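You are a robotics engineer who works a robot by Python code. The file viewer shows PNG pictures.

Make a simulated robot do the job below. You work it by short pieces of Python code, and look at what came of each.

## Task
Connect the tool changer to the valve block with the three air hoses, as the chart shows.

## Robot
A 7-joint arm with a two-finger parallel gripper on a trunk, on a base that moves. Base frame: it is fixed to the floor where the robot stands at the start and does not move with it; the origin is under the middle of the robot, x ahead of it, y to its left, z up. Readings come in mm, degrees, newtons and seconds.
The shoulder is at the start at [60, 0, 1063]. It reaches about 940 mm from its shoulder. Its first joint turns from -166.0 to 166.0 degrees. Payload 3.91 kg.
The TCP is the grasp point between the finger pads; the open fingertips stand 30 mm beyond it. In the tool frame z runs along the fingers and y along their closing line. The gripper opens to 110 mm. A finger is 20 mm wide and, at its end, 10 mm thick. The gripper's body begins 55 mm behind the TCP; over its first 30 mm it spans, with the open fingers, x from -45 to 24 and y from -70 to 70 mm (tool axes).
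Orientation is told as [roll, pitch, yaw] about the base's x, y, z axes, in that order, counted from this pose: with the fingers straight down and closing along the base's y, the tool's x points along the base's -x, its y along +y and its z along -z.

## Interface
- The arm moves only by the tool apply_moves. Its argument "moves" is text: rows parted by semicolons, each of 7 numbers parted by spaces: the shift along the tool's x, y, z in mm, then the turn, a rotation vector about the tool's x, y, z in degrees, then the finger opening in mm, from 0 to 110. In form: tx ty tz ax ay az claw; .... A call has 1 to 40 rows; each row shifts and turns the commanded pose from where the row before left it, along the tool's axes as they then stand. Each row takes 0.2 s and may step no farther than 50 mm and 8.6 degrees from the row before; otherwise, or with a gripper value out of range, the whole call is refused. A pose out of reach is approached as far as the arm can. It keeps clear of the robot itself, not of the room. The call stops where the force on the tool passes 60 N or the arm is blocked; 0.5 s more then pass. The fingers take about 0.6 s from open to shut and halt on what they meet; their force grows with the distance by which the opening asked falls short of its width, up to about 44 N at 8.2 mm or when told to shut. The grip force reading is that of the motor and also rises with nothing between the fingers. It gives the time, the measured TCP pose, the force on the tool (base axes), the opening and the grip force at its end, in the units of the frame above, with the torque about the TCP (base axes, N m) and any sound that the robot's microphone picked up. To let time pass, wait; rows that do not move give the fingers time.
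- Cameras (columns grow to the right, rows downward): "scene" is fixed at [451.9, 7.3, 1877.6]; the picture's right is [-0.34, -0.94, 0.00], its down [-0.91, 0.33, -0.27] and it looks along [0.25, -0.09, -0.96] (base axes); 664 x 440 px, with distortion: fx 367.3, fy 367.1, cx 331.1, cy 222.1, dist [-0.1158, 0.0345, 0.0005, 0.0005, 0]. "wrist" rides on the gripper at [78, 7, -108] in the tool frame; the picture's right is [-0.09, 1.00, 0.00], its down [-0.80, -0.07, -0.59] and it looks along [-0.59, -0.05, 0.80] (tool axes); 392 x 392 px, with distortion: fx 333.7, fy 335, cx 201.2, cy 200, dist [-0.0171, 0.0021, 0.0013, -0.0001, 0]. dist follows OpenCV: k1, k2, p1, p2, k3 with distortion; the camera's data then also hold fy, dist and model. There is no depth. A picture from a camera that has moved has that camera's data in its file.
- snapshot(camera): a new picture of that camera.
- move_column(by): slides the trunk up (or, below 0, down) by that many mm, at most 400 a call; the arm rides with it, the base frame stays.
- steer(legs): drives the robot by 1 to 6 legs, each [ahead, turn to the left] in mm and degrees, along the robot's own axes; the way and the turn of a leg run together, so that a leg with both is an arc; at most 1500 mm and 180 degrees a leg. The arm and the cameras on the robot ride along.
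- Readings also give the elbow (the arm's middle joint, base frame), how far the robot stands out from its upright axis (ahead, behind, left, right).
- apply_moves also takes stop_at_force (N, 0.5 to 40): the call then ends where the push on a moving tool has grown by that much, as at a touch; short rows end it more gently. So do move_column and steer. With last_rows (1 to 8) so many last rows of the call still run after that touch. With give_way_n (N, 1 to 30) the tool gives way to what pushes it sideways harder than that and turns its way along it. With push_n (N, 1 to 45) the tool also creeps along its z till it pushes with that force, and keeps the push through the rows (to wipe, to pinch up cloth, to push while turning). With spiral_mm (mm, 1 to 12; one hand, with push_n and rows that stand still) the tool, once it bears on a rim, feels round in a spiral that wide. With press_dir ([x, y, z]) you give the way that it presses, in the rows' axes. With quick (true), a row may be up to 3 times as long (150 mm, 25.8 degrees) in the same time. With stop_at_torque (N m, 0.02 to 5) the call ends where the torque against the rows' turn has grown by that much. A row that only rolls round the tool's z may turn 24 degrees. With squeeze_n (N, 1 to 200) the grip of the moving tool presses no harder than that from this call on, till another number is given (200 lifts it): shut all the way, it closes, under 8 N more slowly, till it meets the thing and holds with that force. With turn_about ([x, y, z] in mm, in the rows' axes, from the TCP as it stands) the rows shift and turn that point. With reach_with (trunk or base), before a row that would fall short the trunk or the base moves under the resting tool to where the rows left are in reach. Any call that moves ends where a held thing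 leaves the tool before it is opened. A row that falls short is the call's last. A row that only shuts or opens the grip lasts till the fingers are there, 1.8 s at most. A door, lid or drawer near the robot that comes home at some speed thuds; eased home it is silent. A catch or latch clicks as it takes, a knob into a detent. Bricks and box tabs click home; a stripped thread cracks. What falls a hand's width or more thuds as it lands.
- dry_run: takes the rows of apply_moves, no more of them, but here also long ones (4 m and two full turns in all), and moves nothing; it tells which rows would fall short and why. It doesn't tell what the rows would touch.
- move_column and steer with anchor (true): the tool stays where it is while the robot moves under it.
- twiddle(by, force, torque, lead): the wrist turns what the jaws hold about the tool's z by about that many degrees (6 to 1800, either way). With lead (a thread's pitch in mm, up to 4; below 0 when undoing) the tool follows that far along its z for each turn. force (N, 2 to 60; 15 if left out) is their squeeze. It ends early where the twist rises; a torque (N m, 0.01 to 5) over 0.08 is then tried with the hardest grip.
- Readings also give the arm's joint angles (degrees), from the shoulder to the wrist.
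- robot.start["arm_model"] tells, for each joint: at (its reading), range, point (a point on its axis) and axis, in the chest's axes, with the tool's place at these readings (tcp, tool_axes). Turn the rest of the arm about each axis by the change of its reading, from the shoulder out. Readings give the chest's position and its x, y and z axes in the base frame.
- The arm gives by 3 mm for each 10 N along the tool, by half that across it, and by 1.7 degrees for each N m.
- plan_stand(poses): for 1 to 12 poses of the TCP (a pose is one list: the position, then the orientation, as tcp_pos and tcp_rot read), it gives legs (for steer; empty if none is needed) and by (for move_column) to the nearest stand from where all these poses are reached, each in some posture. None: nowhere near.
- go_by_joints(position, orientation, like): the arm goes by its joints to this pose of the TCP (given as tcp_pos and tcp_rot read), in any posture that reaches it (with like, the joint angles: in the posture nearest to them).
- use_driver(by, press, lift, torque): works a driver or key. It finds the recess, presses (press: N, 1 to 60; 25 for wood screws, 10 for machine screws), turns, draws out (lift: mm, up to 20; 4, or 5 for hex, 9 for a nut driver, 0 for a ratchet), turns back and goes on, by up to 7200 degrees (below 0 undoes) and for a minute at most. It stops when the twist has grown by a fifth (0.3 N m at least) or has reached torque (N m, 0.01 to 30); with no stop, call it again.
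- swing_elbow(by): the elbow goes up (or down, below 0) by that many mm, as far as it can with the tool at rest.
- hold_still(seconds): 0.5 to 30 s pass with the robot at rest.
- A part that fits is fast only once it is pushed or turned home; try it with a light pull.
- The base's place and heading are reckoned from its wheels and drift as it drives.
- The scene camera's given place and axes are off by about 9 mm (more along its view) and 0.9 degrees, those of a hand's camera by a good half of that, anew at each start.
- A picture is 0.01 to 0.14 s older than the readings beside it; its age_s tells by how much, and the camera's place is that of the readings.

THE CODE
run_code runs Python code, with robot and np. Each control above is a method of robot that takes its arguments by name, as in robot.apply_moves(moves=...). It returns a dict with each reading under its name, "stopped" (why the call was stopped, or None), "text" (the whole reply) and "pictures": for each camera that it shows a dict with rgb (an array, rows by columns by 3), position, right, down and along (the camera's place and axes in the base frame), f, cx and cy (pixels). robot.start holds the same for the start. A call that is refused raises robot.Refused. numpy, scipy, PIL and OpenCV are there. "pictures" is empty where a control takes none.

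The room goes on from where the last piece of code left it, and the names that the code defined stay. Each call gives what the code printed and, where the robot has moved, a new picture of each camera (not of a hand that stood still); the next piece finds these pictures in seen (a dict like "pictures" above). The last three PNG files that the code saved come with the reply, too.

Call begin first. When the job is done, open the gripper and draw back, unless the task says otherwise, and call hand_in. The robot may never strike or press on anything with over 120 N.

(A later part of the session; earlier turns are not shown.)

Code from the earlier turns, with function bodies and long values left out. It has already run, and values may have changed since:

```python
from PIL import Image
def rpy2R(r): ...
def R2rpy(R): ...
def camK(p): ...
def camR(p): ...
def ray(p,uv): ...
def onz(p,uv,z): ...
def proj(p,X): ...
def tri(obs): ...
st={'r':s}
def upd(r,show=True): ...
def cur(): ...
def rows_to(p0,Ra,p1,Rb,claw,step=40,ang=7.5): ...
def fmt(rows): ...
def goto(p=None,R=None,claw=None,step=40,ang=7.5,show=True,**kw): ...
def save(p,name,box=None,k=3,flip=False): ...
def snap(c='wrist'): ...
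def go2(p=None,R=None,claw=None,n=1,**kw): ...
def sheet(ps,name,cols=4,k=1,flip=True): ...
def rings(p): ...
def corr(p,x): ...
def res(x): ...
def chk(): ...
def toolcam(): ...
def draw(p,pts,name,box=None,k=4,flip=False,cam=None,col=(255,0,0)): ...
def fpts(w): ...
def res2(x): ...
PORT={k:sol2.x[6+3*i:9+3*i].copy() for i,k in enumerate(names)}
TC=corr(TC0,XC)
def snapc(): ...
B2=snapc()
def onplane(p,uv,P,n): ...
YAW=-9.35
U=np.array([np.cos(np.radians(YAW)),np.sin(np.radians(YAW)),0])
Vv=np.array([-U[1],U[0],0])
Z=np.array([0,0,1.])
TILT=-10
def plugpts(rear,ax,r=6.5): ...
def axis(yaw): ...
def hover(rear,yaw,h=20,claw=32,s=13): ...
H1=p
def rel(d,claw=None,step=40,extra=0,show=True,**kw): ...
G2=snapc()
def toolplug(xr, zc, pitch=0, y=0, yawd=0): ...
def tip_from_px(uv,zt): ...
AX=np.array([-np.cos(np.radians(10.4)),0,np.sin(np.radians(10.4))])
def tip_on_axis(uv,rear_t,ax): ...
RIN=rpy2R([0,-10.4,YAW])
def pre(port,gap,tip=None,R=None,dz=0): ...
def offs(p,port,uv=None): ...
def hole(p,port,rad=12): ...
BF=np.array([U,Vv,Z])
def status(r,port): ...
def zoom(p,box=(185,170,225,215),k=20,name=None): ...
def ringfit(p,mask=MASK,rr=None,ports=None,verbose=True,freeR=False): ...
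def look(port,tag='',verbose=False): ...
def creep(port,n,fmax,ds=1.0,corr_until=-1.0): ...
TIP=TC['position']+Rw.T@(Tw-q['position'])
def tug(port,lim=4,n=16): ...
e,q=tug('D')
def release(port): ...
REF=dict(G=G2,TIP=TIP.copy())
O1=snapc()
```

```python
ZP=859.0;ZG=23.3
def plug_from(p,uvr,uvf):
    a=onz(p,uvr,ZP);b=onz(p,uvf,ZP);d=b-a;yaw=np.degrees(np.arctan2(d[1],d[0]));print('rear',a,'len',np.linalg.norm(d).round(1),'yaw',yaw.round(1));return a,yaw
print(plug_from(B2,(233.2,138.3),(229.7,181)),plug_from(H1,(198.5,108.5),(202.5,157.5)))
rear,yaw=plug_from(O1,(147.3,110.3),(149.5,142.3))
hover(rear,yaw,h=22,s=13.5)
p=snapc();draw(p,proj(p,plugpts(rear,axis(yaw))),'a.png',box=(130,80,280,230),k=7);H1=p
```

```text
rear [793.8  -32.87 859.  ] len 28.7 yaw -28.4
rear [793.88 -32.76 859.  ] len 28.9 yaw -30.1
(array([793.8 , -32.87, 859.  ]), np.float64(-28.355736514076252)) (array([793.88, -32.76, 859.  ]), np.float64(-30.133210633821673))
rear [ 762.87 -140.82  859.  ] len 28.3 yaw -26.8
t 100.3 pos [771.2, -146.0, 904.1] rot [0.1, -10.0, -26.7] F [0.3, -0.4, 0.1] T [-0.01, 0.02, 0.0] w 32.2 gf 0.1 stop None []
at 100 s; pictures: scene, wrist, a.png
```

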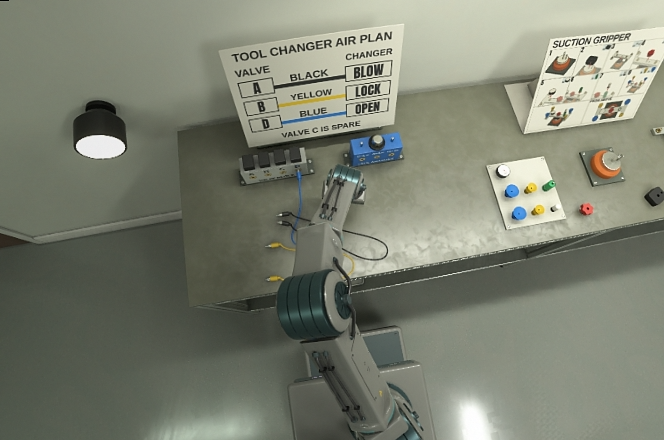

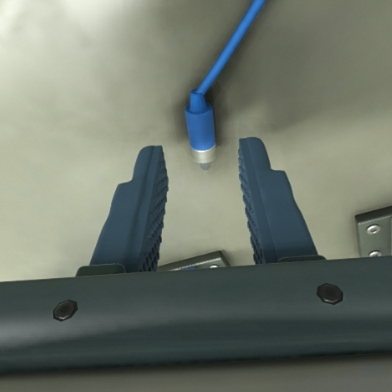

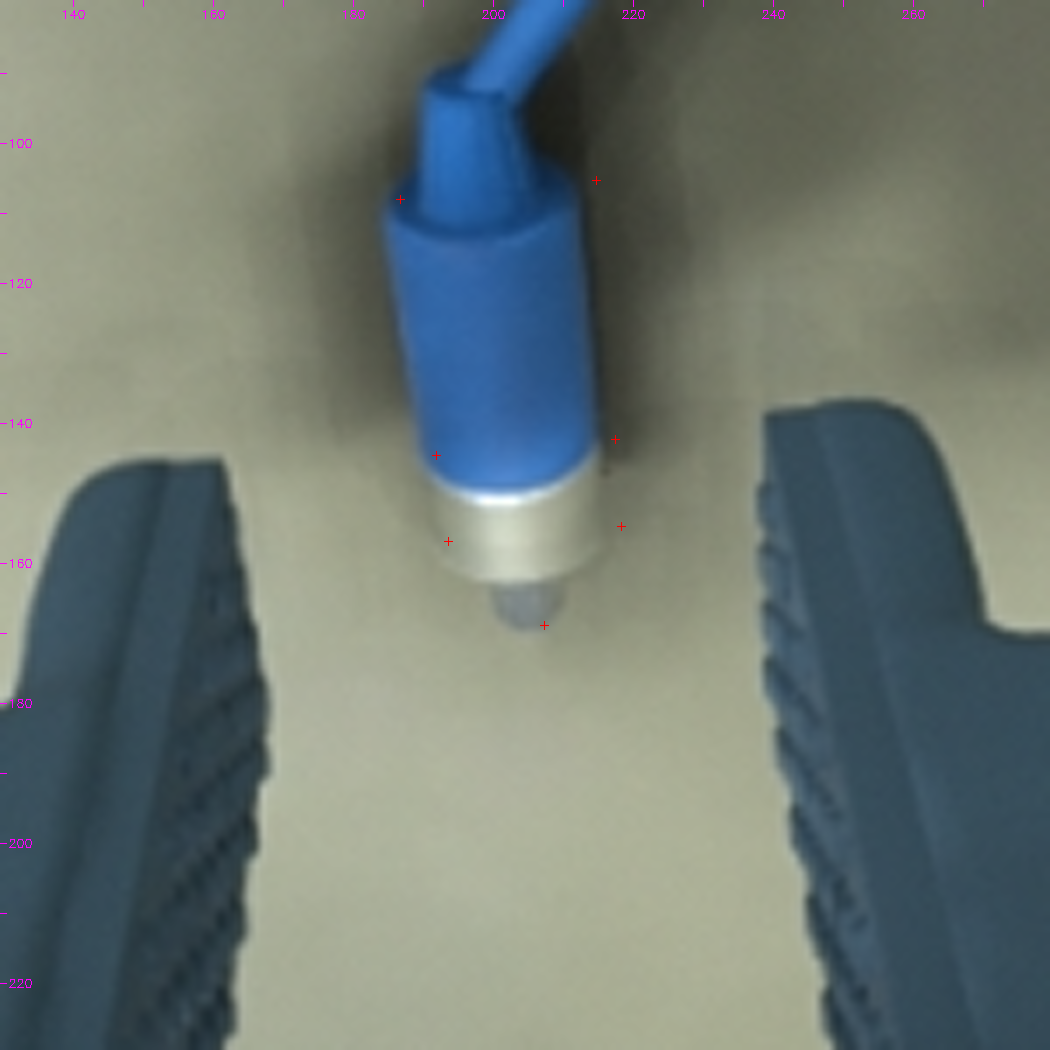

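```python
def grab(claw=26):
    t,R=cur()
    rel([0,0,887-t[2]],claw=claw,step=8,stop_at_force=4)
    r=rel([0,0,-12],step=1,stop_at_force=3)
    rel([0,0,0.7],show=False)
    rel([0,0,0],claw=15,show=False)
    r=rel([0,0,0],claw=0,extra=2)
    g1=snapc()
    rel([0,0,20],step=7,extra=2);g2=snapc()
    Image.fromarray(np.hstack([draw(g,[],None,box=(175,110,235,215),k=9) for g in (REF['G'],g1,g2)])).save('a.png')
    return g2
G=grab()
```

```text
t 101.3 pos [772.5, -146.9, 886.3] rot [0.1, -10.0, -26.7] F [0.3, 0.4, 0.0] T [-0.02, 0.0, -0.01] w 26.5 gf 0.1 stop None []
t 103.6 pos [771.5, -146.4, 881.0] rot [0.1, -10.0, -26.7] F [0.5, -0.2, 1.5] T [0.0, -0.02, 0.0] w 26.5 gf 0.1 stop stopped in row 9: the force on the tool changed by as much as was asked; the commanded pose now lies on the row's line, as far along as the tool got []
t 105.8 pos [771.6, -145.0, 881.6] rot [0.1, -10.0, -26.7] F [-0.2, -0.7, 1.0] T [0.04, 0.0, 0.0] w 11.7 gf 44.0 stop None []
t 106.9 pos [770.4, -145.8, 901.7] rot [0.1, -10.0, -26.7] F [0.0, -0.2, -0.4] T [-0.01, 0.0, 0.03] w 11.7 gf 44.3 stop None []
at 107 s; pictures: scene, wrist, a.png
```

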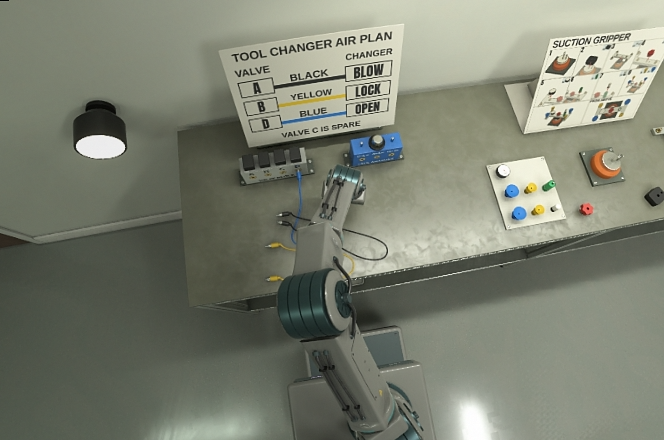

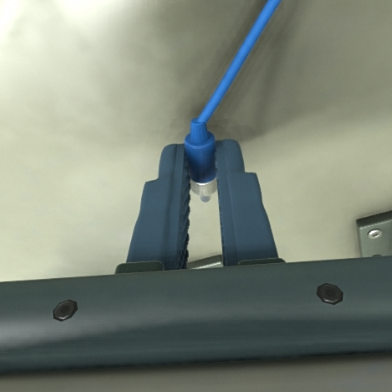

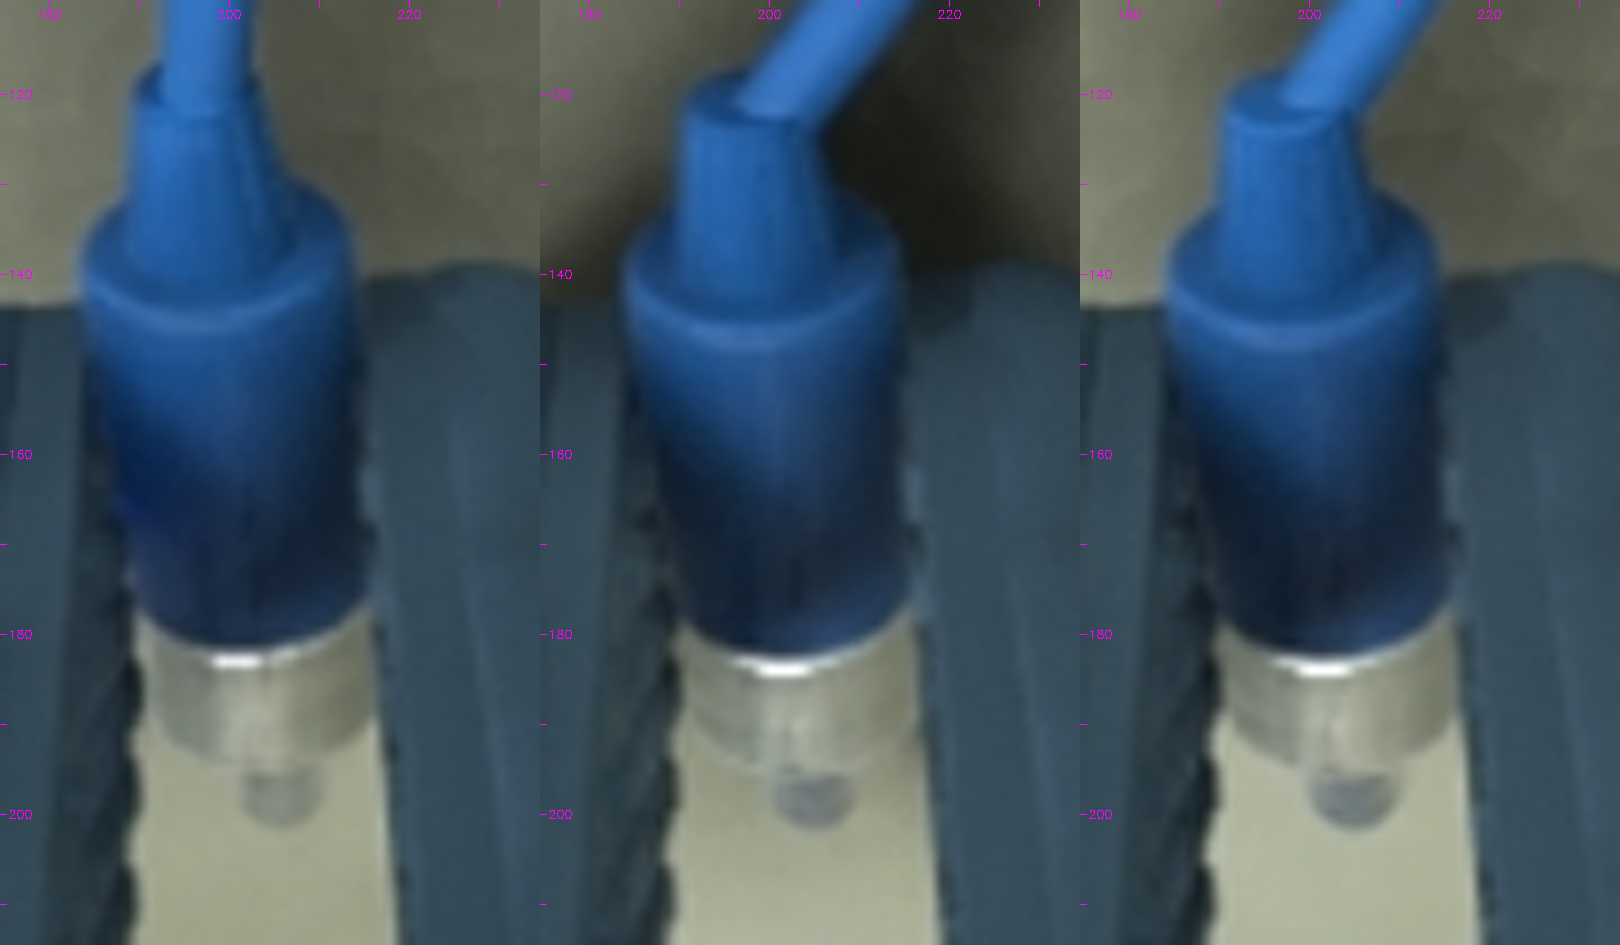

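```python
def settip(uv,dz=0):
    global TIP
    TIP=tip_on_axis(uv,REF['TIP']+np.array([0,0,dz]),AX);print('TIP',TIP)
def pre(port,gap,dz=0):
    return go2(PORT[port]-gap*U+dz*Z-RIN@TIP,RIN,step=10,ang=3,stop_at_force=8)
def align(port,gap=3.5):
    for i in range(5):
        e,q=look(port,verbose=(i==0))
        if abs(e[0]+gap)<1.2 and abs(e[1])<0.35 and abs(e[2]+0.15)<0.4: break
        g=1.0 if i==0 else 0.7
        rel(g*(-(e[0]+gap)*U-e[1]*Vv-(e[2]+0.15)*Z),extra=2,show=False)
    return e,q
settip((205.1,199.1),dz=-0.2)
rel([0,0,22],step=10)
pre('OPEN',25);pre('OPEN',10)
e,q=align('OPEN')
zoom(q,name='a.png');
```

```text
TIP [-21.58  -0.33  26.78]
t 107.9 pos [771.4, -146.8, 924.4] rot [0.1, -10.0, -26.7] F [0.1, 0.1, -0.6] T [0.0, 0.01, 0.02] w 11.7 gf 43.7 stop None []
t 114.3 pos [807.0, -274.1, 925.6] rot [0.0, -10.4, -9.5] F [0.3, 0.6, -0.3] T [0.02, 0.0, -0.01] w 11.7 gf 44.2 stop None []
t 115.9 pos [820.2, -276.9, 924.4] rot [-0.1, -10.7, -9.5] F [0.1, -0.2, 0.1] T [-0.04, 0.02, -0.02] w 11.7 gf 43.8 stop None []
  ringfit n {'BLOW': 34, 'OPEN': 29, 'LOCK': 60} shift [-1.51 -1.59 -0.88] mad 0.073 R 8.74
 VIS tip-hole u,v,z [-12.08  -1.58   0.65] axis [1.0, -0.002, 0.007] holepx [210.09 213.75]
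 VIS tip-hole u,v,z [-3.3   0.34 -0.8 ] axis [1.0, -0.002, 0.006] holepx [205.01 204.87]
 VIS tip-hole u,v,z [-3.25  0.29  0.04] axis [1.0, -0.001, 0.006] holepx [205.13 203.5 ]
at 118 s; pictures: scene, wrist, a.png
```

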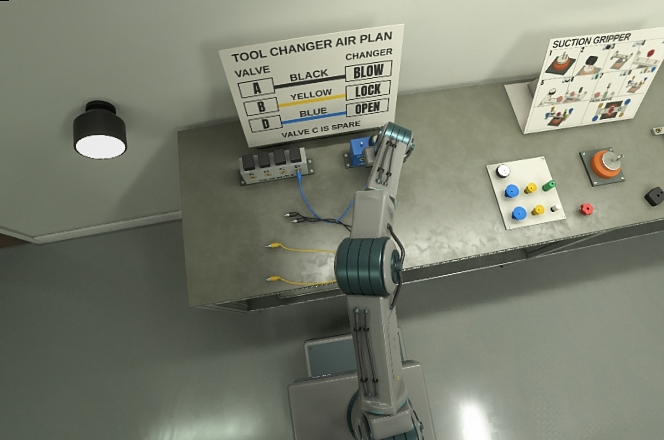

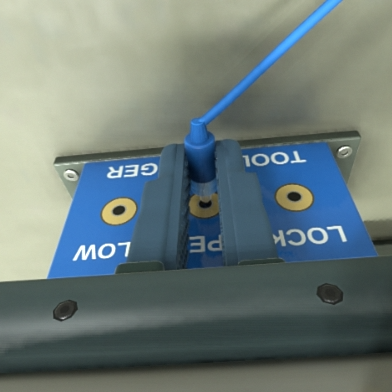

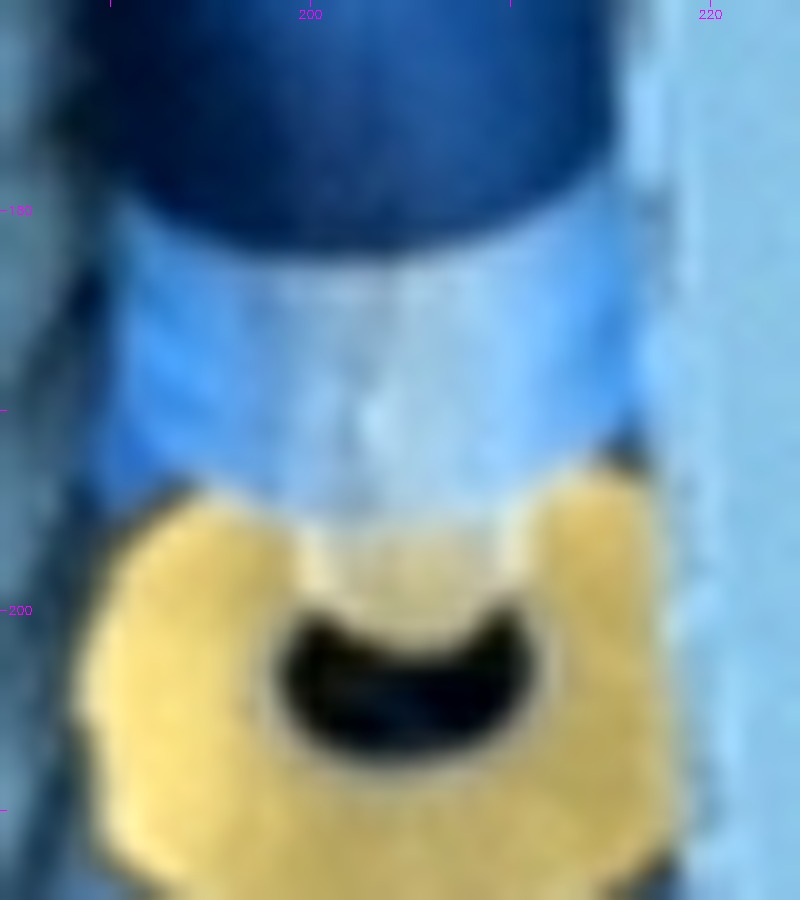

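```python
e,q=creep('OPEN',14,6.5,corr_until=-0.8)
if e[0]>2.0:
    e,q=creep('OPEN',14,18)
Image.fromarray(np.hstack([zoom(q),draw(q,[],None,box=(160,110,240,210),k=9)])).save('a.png')
```

```text
F [0.86 0.34 0.2 ]   VIS tip-hole u,v,z [-2.2   0.16 -0.22] axis [1.0, -0.004, 0.007] holepx [205.16 202.47]
F [-0.16 -0.23  0.8 ]   VIS tip-hole u,v,z [-1.37 -0.1  -0.19] axis [1.0, -0.003, 0.005] holepx [205.56 201.23]
F [-1.1   0.53  0.2 ]   VIS tip-hole u,v,z [-0.51 -0.24  0.4 ] axis [1.0, -0.001, 0.007] holepx [205.64 199.17]
F [-2.12  0.56 -0.1 ]   VIS tip-hole u,v,z [ 0.04 -0.25  0.37] axis [1.0, -0.001, 0.007] holepx [205.57 198.49]
F [-3.58  0.83  0.5 ]   VIS tip-hole u,v,z [ 1.03 -0.26  0.37] axis [1.0, -0.002, 0.002] holepx [205.45 197.11]
F [-4.6   1.47  0.3 ]   VIS tip-hole u,v,z [ 1.58 -0.27  0.34] axis [1.0, -0.0, 0.002] holepx [205.36 196.3 ]
F [-4.04  0.55  0.5 ]   VIS tip-hole u,v,z [ 2.49 -0.26  0.36] axis [1.0, -0.001, 0.001] holepx [205.18 194.99]
F [-5.47  0.01  0.4 ]   VIS tip-hole u,v,z [ 2.46 -0.28  0.4 ] axis [1.0, -0.002, 0.0] holepx [205.22 195.  ]
F [-5.21 -0.35  0.2 ]   VIS tip-hole u,v,z [ 2.48 -0.28  0.39] axis [1.0, -0.002, 0.0] holepx [205.21 195.03]
F [-8.68  1.61 -0.5 ]   VIS tip-hole u,v,z [ 3.41 -0.26  0.35] axis [1.0, -0.003, -0.002] holepx [205.01 193.71]
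F [-10.49   0.91  -0.5 ]   VIS tip-hole u,v,z [ 3.81 -0.28  0.4 ] axis [1.0, -0.002, -0.002] holepx [204.97 193.05]
F [-12.07   0.65  -0.6 ]   VIS tip-hole u,v,z [ 4.4  -0.3   0.37] axis [1.0, -0.002, -0.007] holepx [204.91 192.23]
F [-8.94  0.76 -0.8 ]   VIS tip-hole u,v,z [ 6.23 -0.31  0.38] axis [1.0, -0.002, -0.004] holepx [204.57 189.55]
F [-9.41 -0.74 -0.7 ]  ['heard: snap'] VIS tip-hole u,v,z [ 7.13 -0.32  0.42] axis [1.0, -0.003, -0.002] holepx [204.42 188.14]
at 130 s; pictures: scene, wrist, a.png
```

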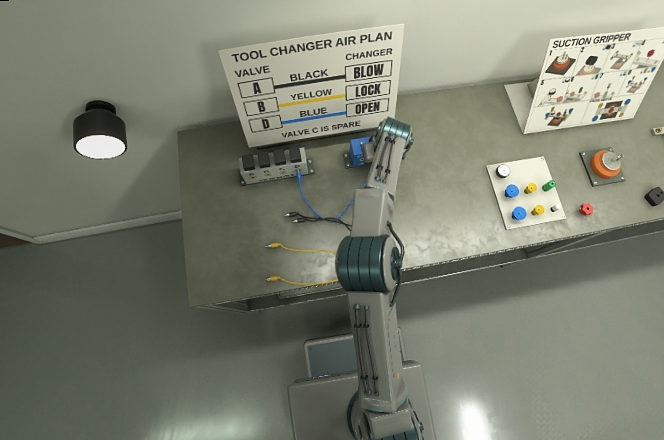

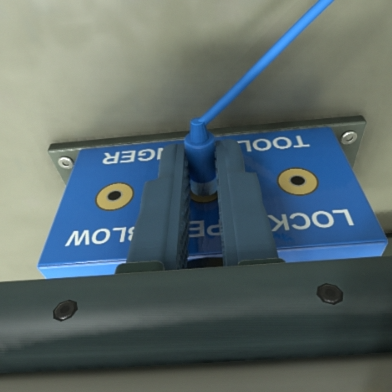

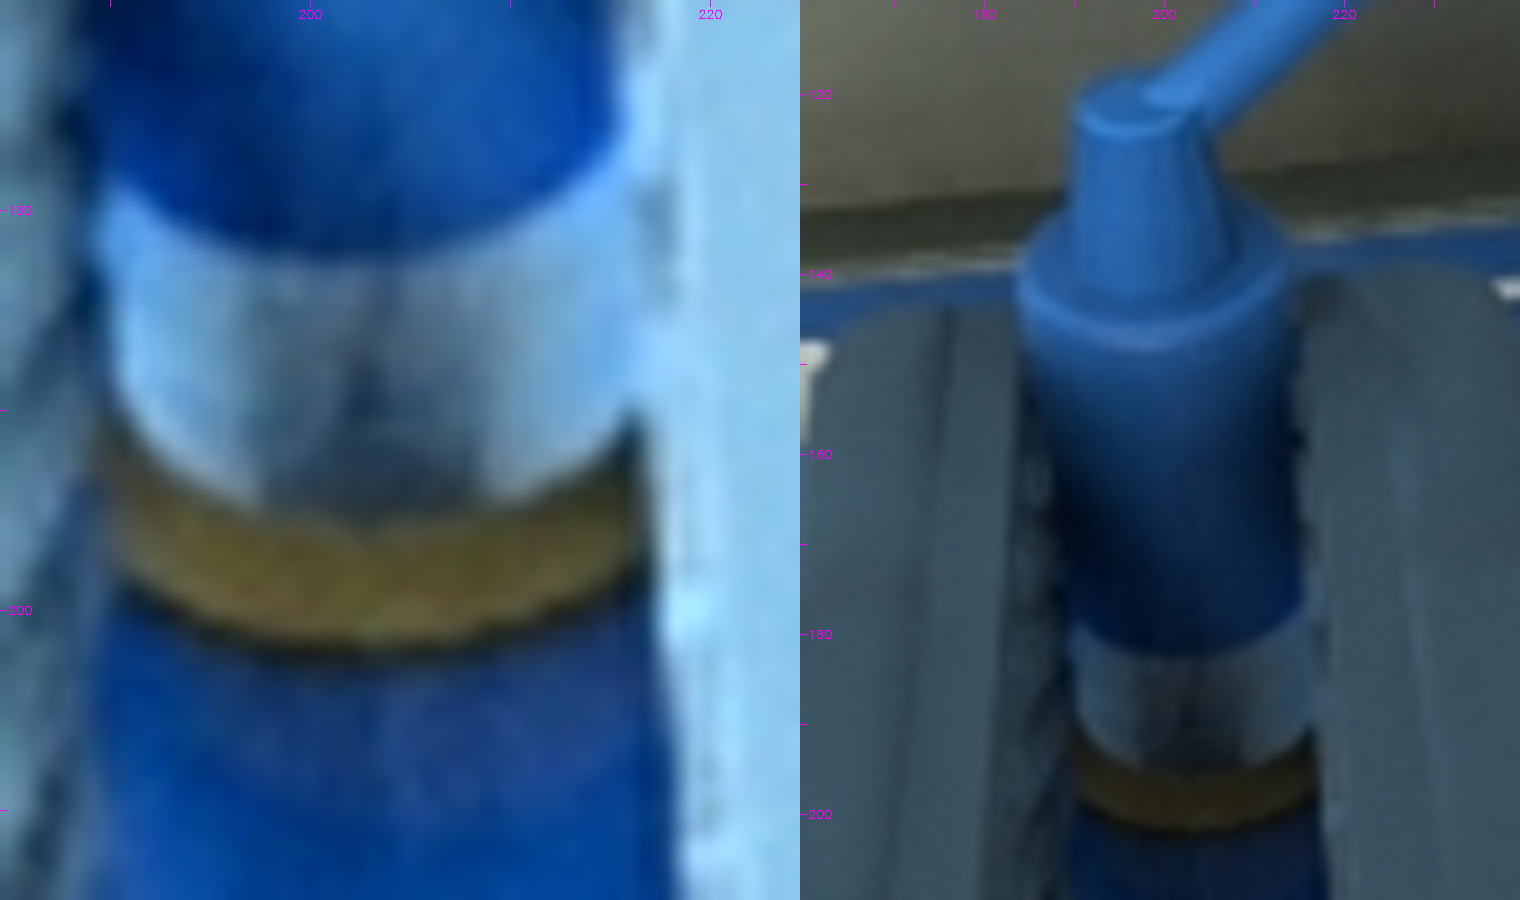

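```python
e,q=creep('OPEN',6,15)
e,q=tug('OPEN')
if e[0]>7:
    release('OPEN')
    goto([660,-30,1080],[0,0,-10],claw=110);O1=snapc();draw(O1,[],'a.png',k=3,box=(0,0,392,280))
```

```text
F [-9.8   0.41  0.3 ]   VIS tip-hole u,v,z [ 8.29 -0.33  0.41] axis [1.0, -0.002, -0.005] holepx [204.25 186.36]
F [-13.33   0.95   1.1 ]   VIS tip-hole u,v,z [ 8.33 -0.33  0.38] axis [1.0, -0.002, -0.008] holepx [204.22 186.3 ]
F [-14.15   1.01   0.  ]   VIS tip-hole u,v,z [ 8.34 -0.33  0.38] axis [1.0, -0.002, -0.008] holepx [204.25 186.32]
F [-15.81   1.86   0.4 ]   VIS tip-hole u,v,z [ 8.36 -0.33  0.36] axis [1.0, -0.002, -0.013] holepx [204.22 186.26]
pull F [-11.46   1.26   1.4 ]  VIS tip-hole u,v,z [ 8.35 -0.34  0.39] axis [1.0, -0.001, -0.007] holepx [204.29 186.34]
pull F [-5.66 -0.73 -0.2 ]  VIS tip-hole u,v,z [ 8.34 -0.34  0.4 ] axis [1.0, -0.003, -0.002] holepx [204.23 186.4 ]
pull F [-5.96 -1.99  0.3 ]  VIS tip-hole u,v,z [ 8.35 -0.34  0.4 ] axis [1.0, -0.003, -0.002] holepx [204.22 186.37]
pull F [-0.53 -1.71 -2.4 ]  VIS tip-hole u,v,z [ 8.31 -0.33  0.42] axis [1.0, -0.004, 0.0] holepx [204.19 186.4 ]
pull F [ 2.25 -2.57  0.  ]  VIS tip-hole u,v,z [ 8.26 -0.32  0.47] axis [1.0, -0.002, 0.006] holepx [204.23 186.45]
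pull F [ 4.32 -1.62 -1.  ]  VIS tip-hole u,v,z [ 8.2  -0.33  0.51] axis [1.0, -0.002, 0.01] holepx [204.25 186.58]
before release F [-3.33 -2.57  0.8 ] VIS tip-hole u,v,z [ 8.22 -0.33  0.47] axis [1.0, -0.004, 0.004] holepx [204.23 186.49]
t 142.9 pos [842.8, -277.7, 924.9] rot [0.4, -10.7, -9.6] F [0.2, -0.3, -0.5] T [-0.04, 0.0, 0.02] w 25.8 gf 0.1 stop None []
t 143.9 pos [838.7, -277.6, 944.1] rot [0.4, -10.7, -9.6] F [-0.1, -0.6, -0.6] T [0.04, -0.03, 0.0] w 25.8 gf 0.1 stop None []
t 145.0 pos [807.4, -273.9, 992.2] rot [0.4, -10.7, -9.6] F [0.2, -0.1, -0.6] T [-0.02, -0.01, -0.01] w 25.8 gf 0.1 stop None []
t 147.1 pos [663.2, -30.4, 1082.6] rot [-0.6, -0.1, -10.0] F [0.4, 0.2, 0.5] T [0.02, 0.04, 0.0] w 109.8 gf 0.0 stop None []
at 147 s; pictures: scene, wrist, a.png
```

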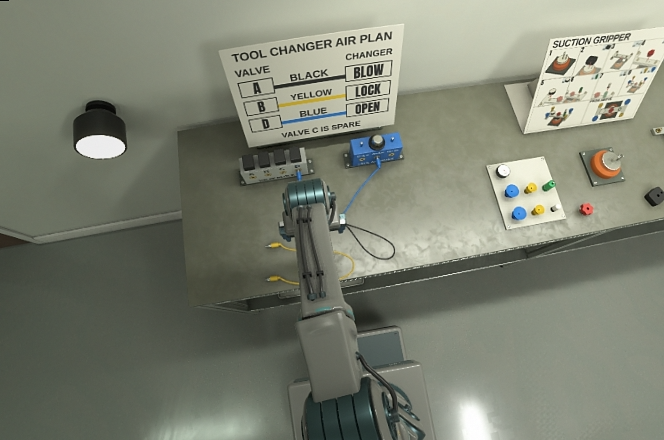

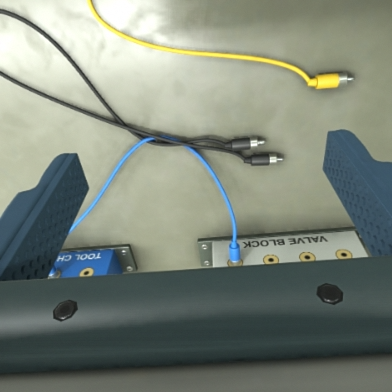

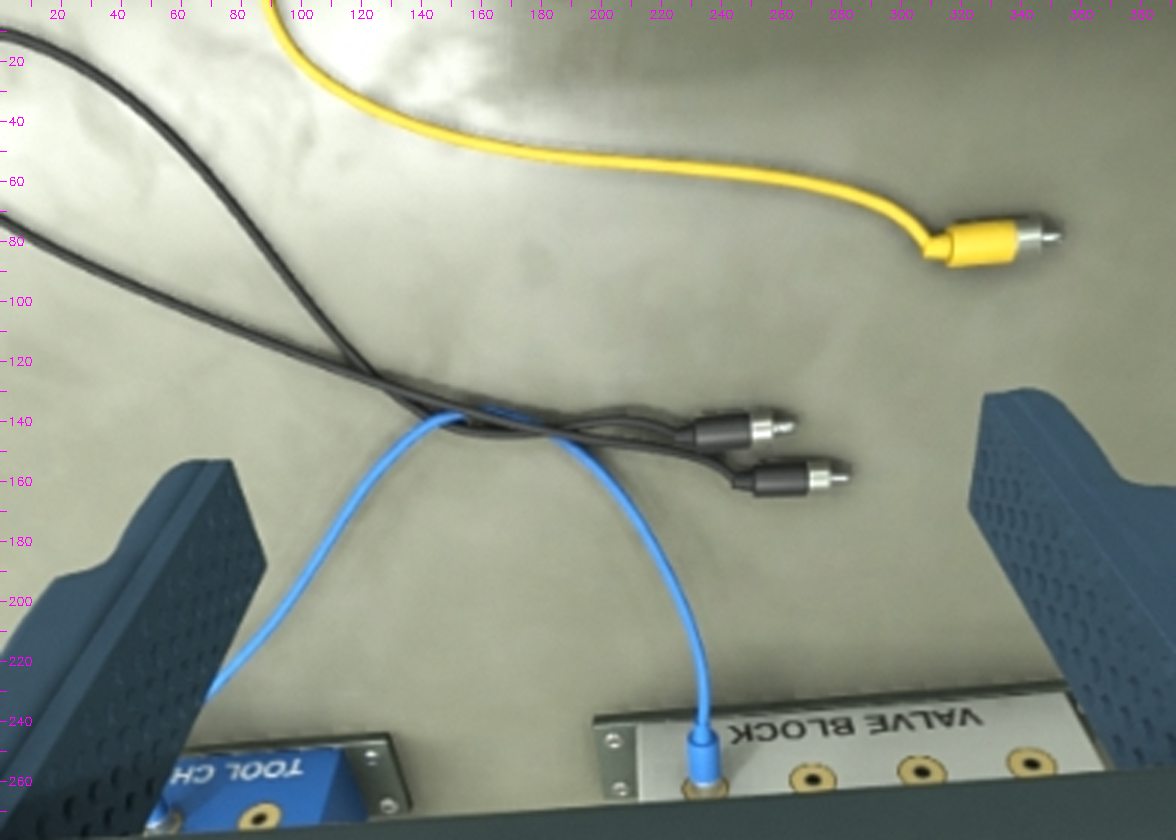

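```python
print(onz(O1,(160,140),858))
k1,y1=plug_from(O1,(250,160),(276,159));k2,y2=plug_from(O1,(230,144),(257,142))
goto([735,-75,970],[0,10,-10],claw=110);A1=snapc()
goto([745,-10,960],[0,15,-10],claw=110);A2=snapc()
draw(A1,[],'a.png',k=4,box=(0,50,392,250));draw(A2,[],'b.png',k=4,box=(0,50,392,250))
```

```text
[733.58 -97.02 858.  ]
rear [783.19  -7.47 859.  ] len 29.1 yaw 77.3
rear [757.87 -24.79 859.  ] len 29.3 yaw 79.4
t 148.5 pos [733.2, -72.1, 967.7] rot [0.4, 10.2, -9.9] F [-0.4, -0.1, 0.1] T [0.03, 0.04, -0.03] w 109.8 gf 0.0 stop None []
t 149.4 pos [744.5, -10.3, 961.4] rot [-0.4, 14.9, -10.0] F [-0.3, -0.5, 1.3] T [0.0, -0.01, -0.01] w 109.8 gf 0.1 stop None []
at 149 s; pictures: scene, wrist, a.png, b.png
```

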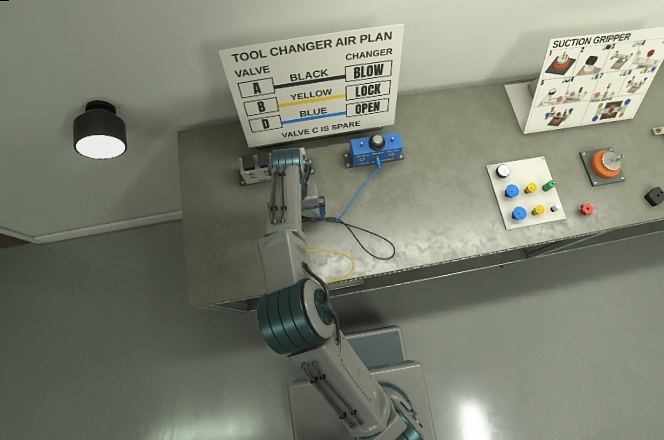

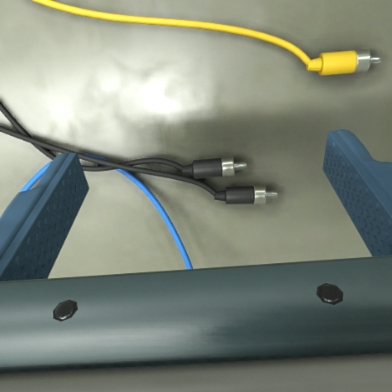

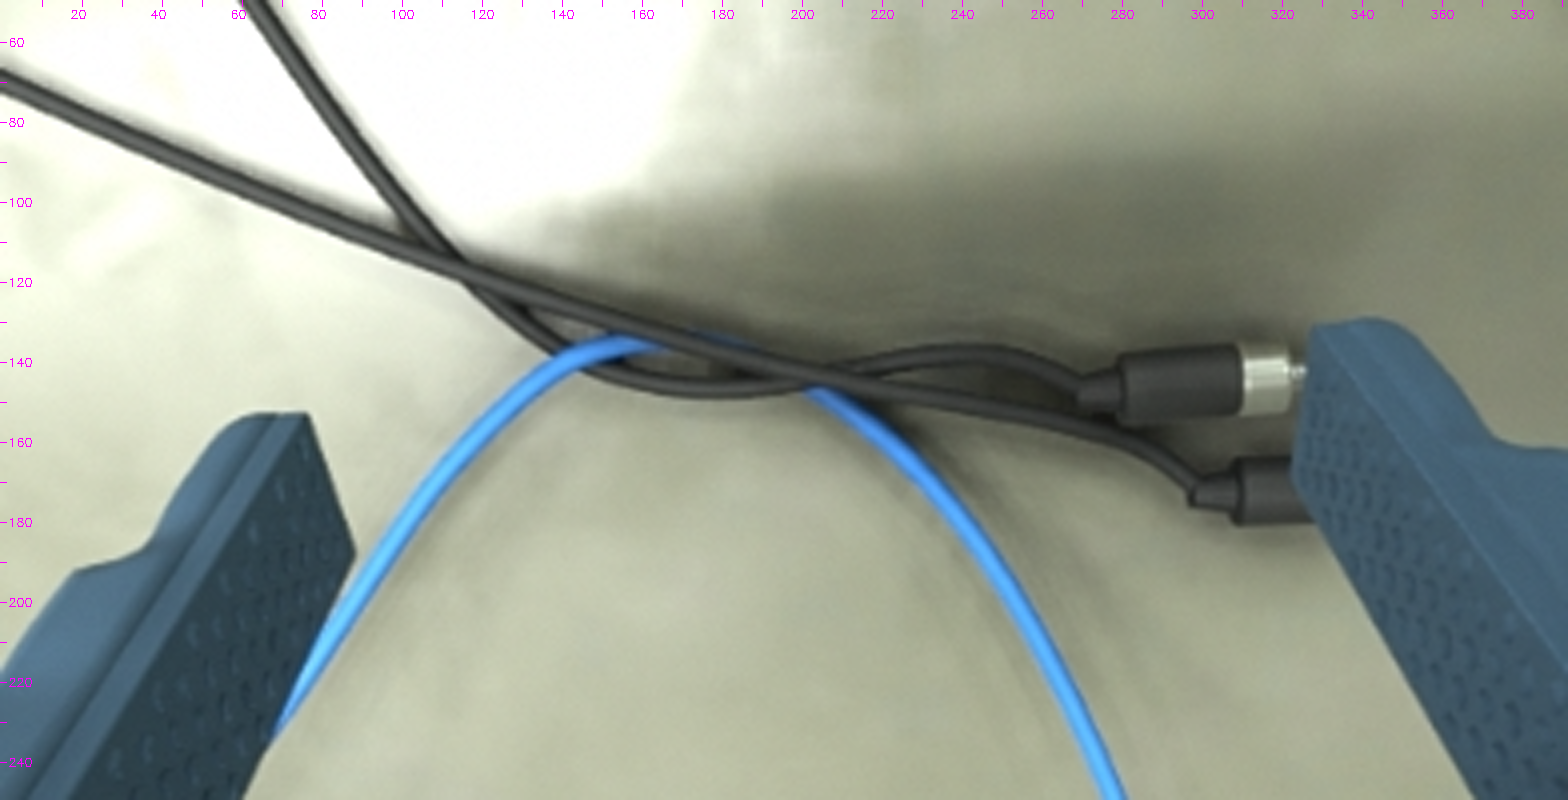

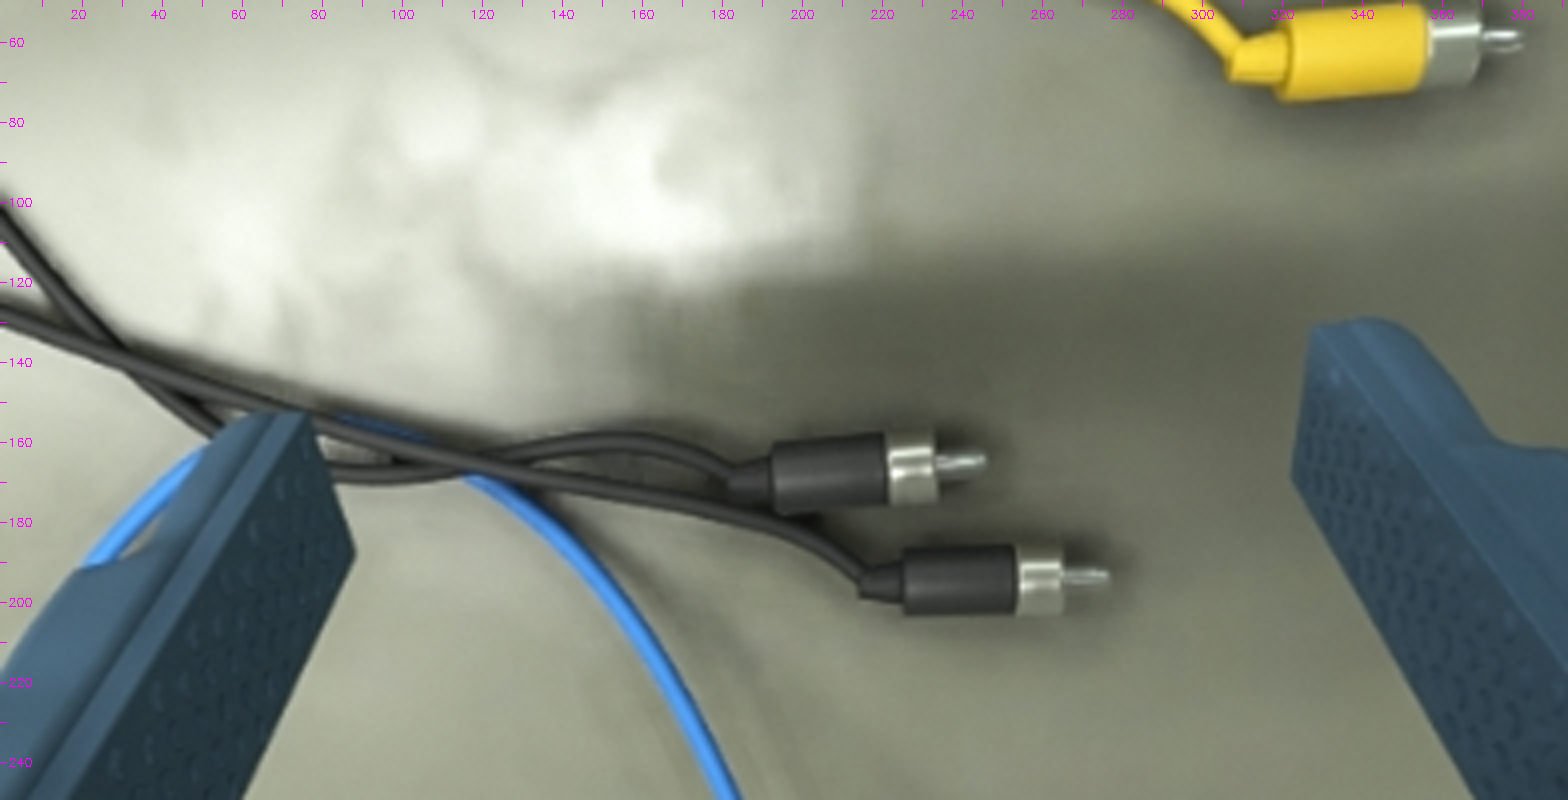

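```python
k1,y1=plug_from(A2,(225,194.6),(265,193.8));k2,y2=plug_from(A2,(192.5,168.6),(232.8,165.7))
a=axis(y1);n=np.cross(Z,a);print('k2 in k1 frame',(k2-k1)@a,(k2-k1)@n)
goto([780,0,960],[0,TILT,y1],claw=40)
hover(k1,y1,h=22,claw=20,s=15)
p=snapc();draw(p,np.vstack([proj(p,plugpts(k1,axis(y1))),proj(p,plugpts(k2,axis(y2)))]),'a.png',box=(130,40,290,210),k=6);H1=p
print(st['r']['joint angles'])
```

```text
rear [783.96  -6.9  859.  ] len 28.3 yaw 76.7
rear [759.71 -24.11 859.  ] len 27.9 yaw 79.6
k2 in k1 frame -22.3253370481359 19.633469779241562
t 152.3 pos [780.1, -1.6, 959.9] rot [-0.1, -10.3, 76.7] F [-1.1, 0.9, -0.2] T [0.01, 0.0, -0.01] w 40.4 gf 0.1 stop None []
t 153.7 pos [786.4, 4.0, 904.6] rot [-0.1, -9.8, 76.8] F [0.0, 0.1, -0.1] T [-0.01, -0.01, -0.01] w 20.5 gf 0.0 stop None []
[-15.2, 43.8, -6.0, 88.5, 18.8, 47.1, -89.1]
at 154 s; pictures: scene, wrist, a.png
```

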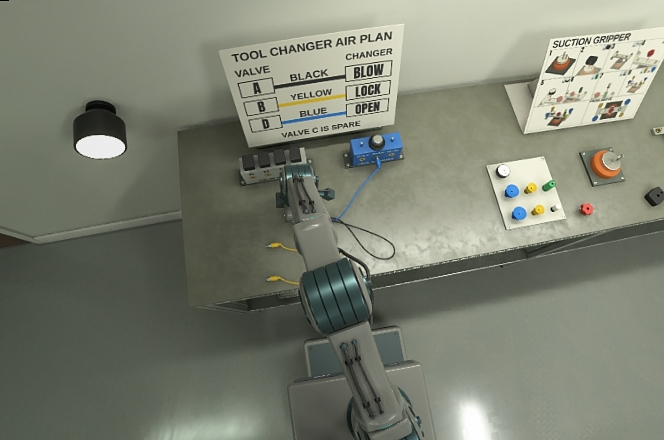

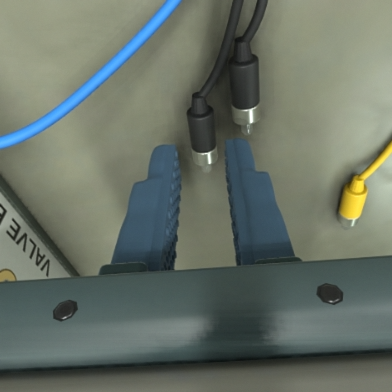

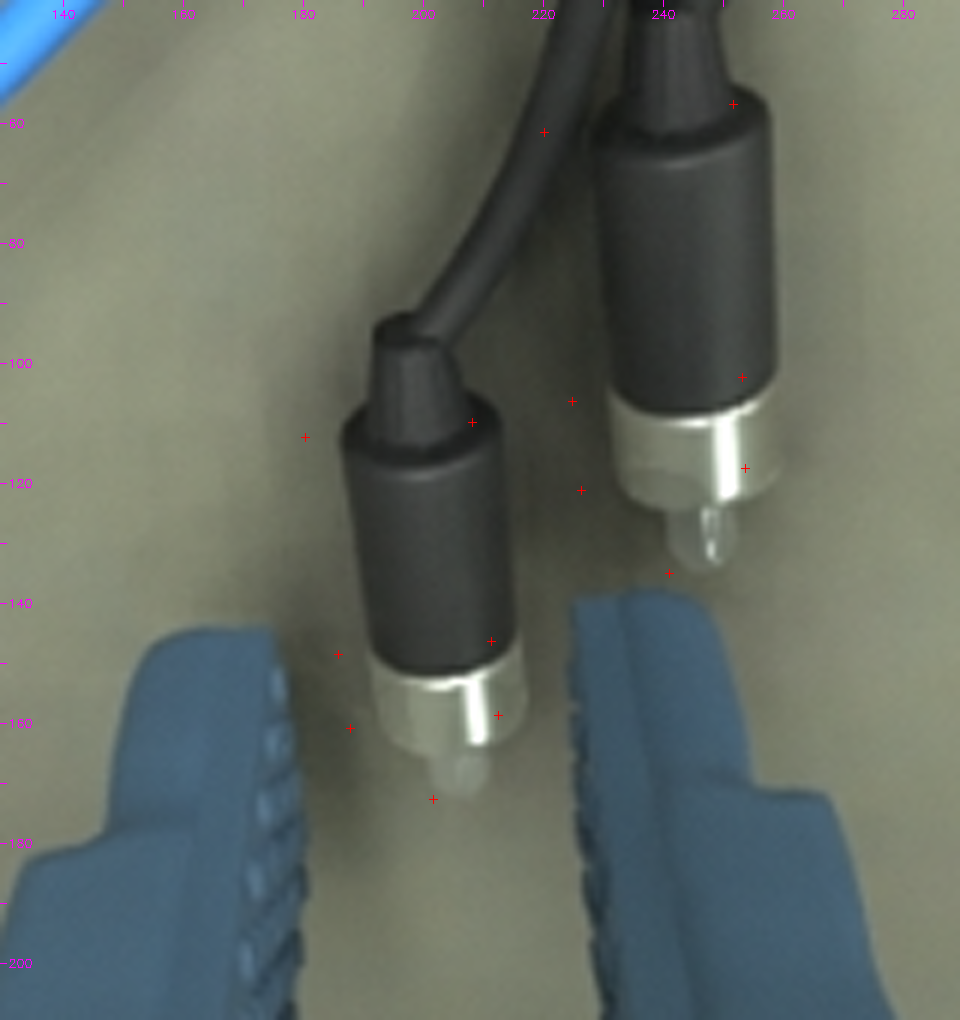

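```python
def intool(p,uv,z=ZP):
    X=onz(p,uv,z);Rw=camR(p)@camR(TC).T;t=p['position']-Rw@TC['position'];G=t+Rw@np.array([0,0,ZG])
    a=-Rw[:,0].copy();a[2]=0;a/=np.linalg.norm(a);n=np.cross(Z,a)
    return np.array([(X-G)@a,(X-G)@n,G[2]-z]),a,n
for nm,uv in dict(k1rear=(199.7,111.3),k1front=(204.7,158.5),k1tip=(206,170),k2collarL=(232.5,118.5),k2pinL=(240.8,129),k2tip=(246.5,132.5)).items(): print(nm,intool(H1,uv)[0])
for nm,uv in dict(inner=(224.7,140),outer=(249,146),step=(268,173)).items(): print(nm,onplane(TC,uv,np.array([9.3,0,0]),np.array([1.,0,0])))
```

```text
k1rear [-13.45   0.8   22.1 ]
k1front [14.57  0.7  22.1 ]
k1tip [22.53  0.71 22.1 ]
k2collarL [-8.   15.84 22.1 ]
k2pinL [-1.7 19.7 22.1]
k2tip [ 0.63 22.47 22.1 ]
inner [ 9.3  11.   26.76]
outer [ 9.3  20.69 19.3 ]
step [ 9.3  24.97 -2.62]
at 154 s; pictures: none, as the robot has not moved
```

```python
_,a,n=intool(H1,(199.7,111.3))
rel(1.8*a+0.0*n,claw=17,extra=2)
G=grab(claw=17)
```

```text
t 154.4 pos [787.5, 4.9, 903.9] rot [-0.1, -9.8, 76.8] F [-0.8, -1.0, -0.8] T [0.01, 0.0, 0.0] w 17.5 gf 0.1 stop None []
t 155.6 pos [788.7, 4.9, 886.3] rot [-0.1, -9.8, 76.8] F [-0.4, -0.2, -0.6] T [-0.02, -0.01, 0.03] w 17.5 gf 0.1 stop None []
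t 157.8 pos [788.5, 5.3, 880.4] rot [-0.1, -9.8, 76.8] F [0.0, -0.1, 0.4] T [-0.01, 0.01, -0.04] w 17.5 gf 0.0 stop stopped in row 8: the force on the tool changed by as much as was asked; the commanded pose now lies on the row's line, as far along as the tool got []
t 160.1 pos [788.6, 7.2, 881.7] rot [-0.1, -9.8, 76.8] F [0.2, 0.1, -0.4] T [0.04, -0.02, -0.03] w 11.7 gf 44.3 stop None []
t 161.2 pos [788.5, 5.3, 902.5] rot [-0.1, -9.8, 76.8] F [0.3, -0.4, -0.8] T [0.0, 0.0, 0.0] w 11.7 gf 43.8 stop None []
at 161 s; pictures: scene, wrist, a.png
```

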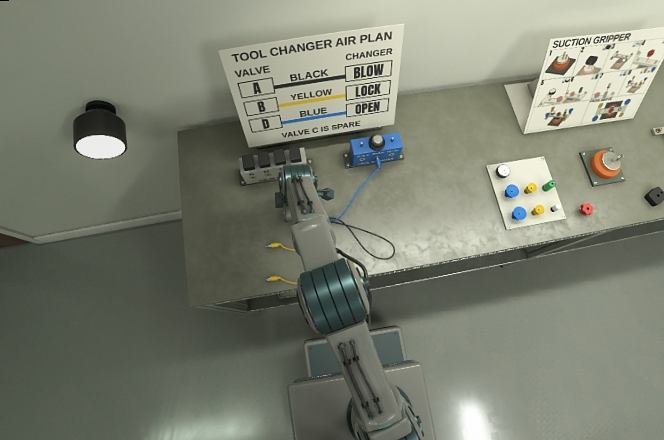

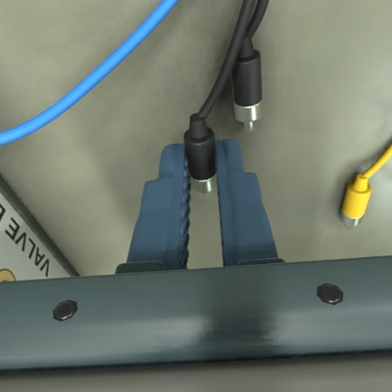

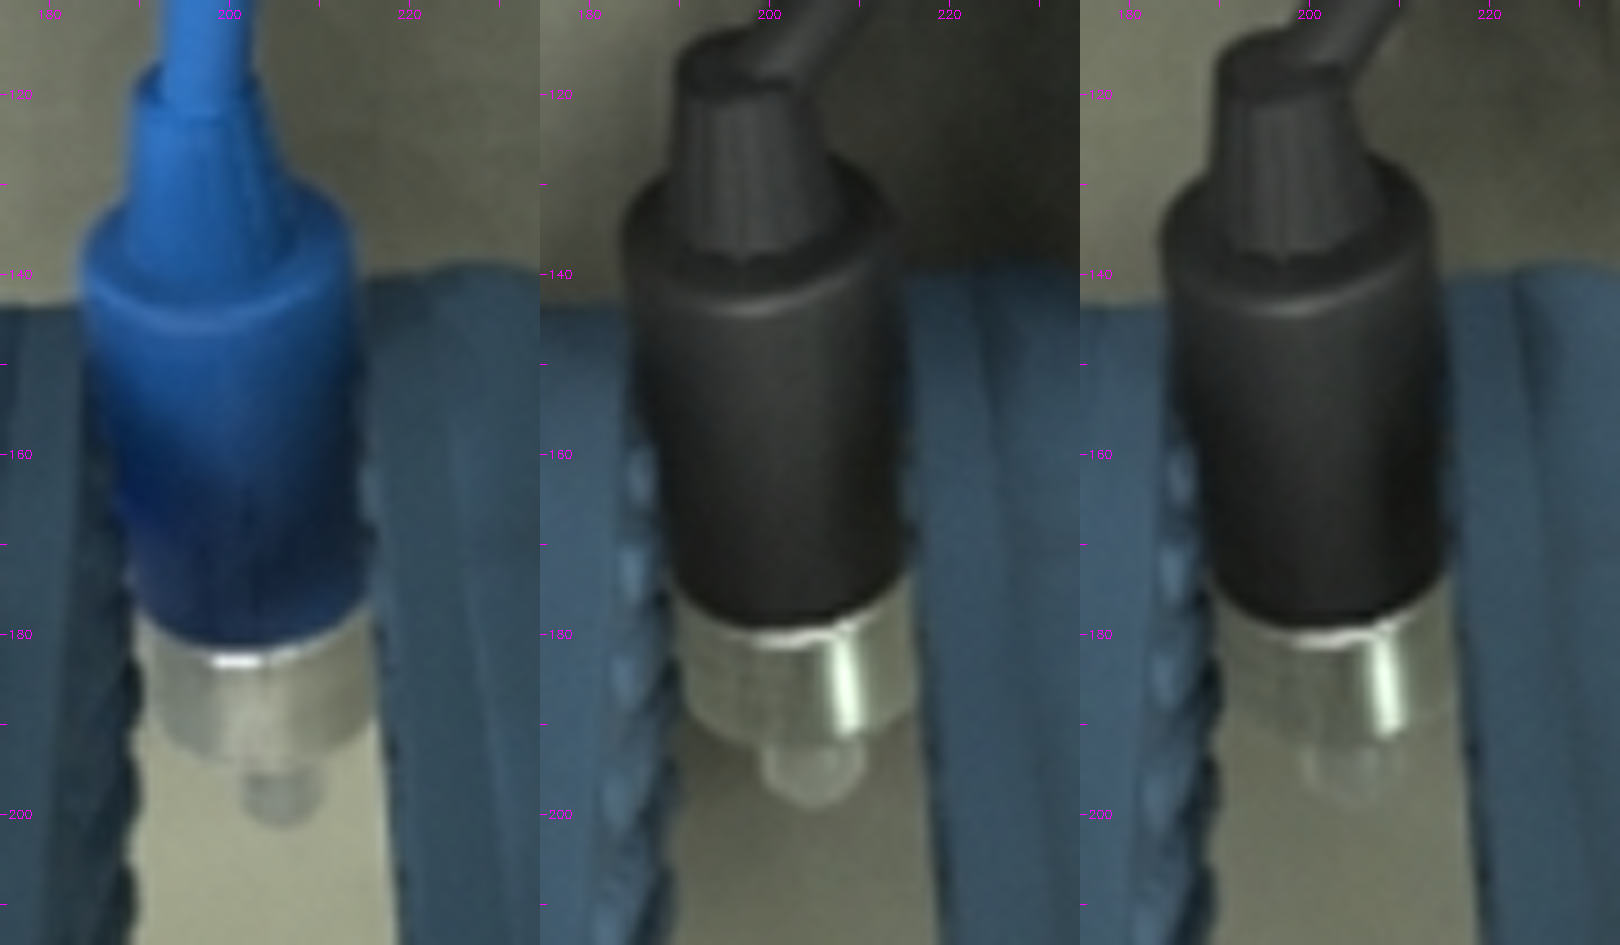

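```python
settip((204.8,196.6),dz=0.0)
rel([0,0,55],step=10,stop_at_force=8)
def uvz(u,v,z): return u*U+v*Vv+z*Z
r=goto(uvz(800,20,975),[0,-10,55],step=10,ang=3,stop_at_force=8);S1=snap('scene')
if not r['stopped']: r=goto(uvz(820,-100,975),[0,-10,20],step=10,ang=3,stop_at_force=8);S2=snap('scene')
if not r['stopped']: r=goto(uvz(830,-184,965),[0,-10.4,YAW],step=10,ang=3,stop_at_force=8);S3=snap('scene')
Image.fromarray(np.hstack([draw(x,[],None,box=(250,140,420,300),k=3) for x in (S1,S2,S3)])).save('a.png')
```

```text
TIP [-19.99  -0.34  26.69]
t 165.0 pos [789.1, 5.0, 957.1] rot [0.0, -9.7, 76.8] F [0.3, 0.2, -0.3] T [0.0, 0.0, -0.01] w 11.7 gf 43.6 stop None []
t 170.3 pos [791.4, -109.8, 975.2] rot [0.1, -9.8, 54.9] F [0.9, 0.2, -0.5] T [0.0, -0.01, 0.0] w 11.7 gf 43.8 stop None []
t 175.7 pos [792.5, -230.7, 973.3] rot [0.1, -10.1, 19.9] F [-0.3, 0.0, -0.4] T [-0.03, -0.04, 0.01] w 11.7 gf 44.2 stop None []
t 179.6 pos [788.6, -317.5, 965.2] rot [0.2, -10.3, -9.2] F [-0.6, 0.2, -0.5] T [0.01, -0.01, -0.03] w 11.7 gf 44.2 stop None []
at 180 s; pictures: scene, wrist, a.png
```

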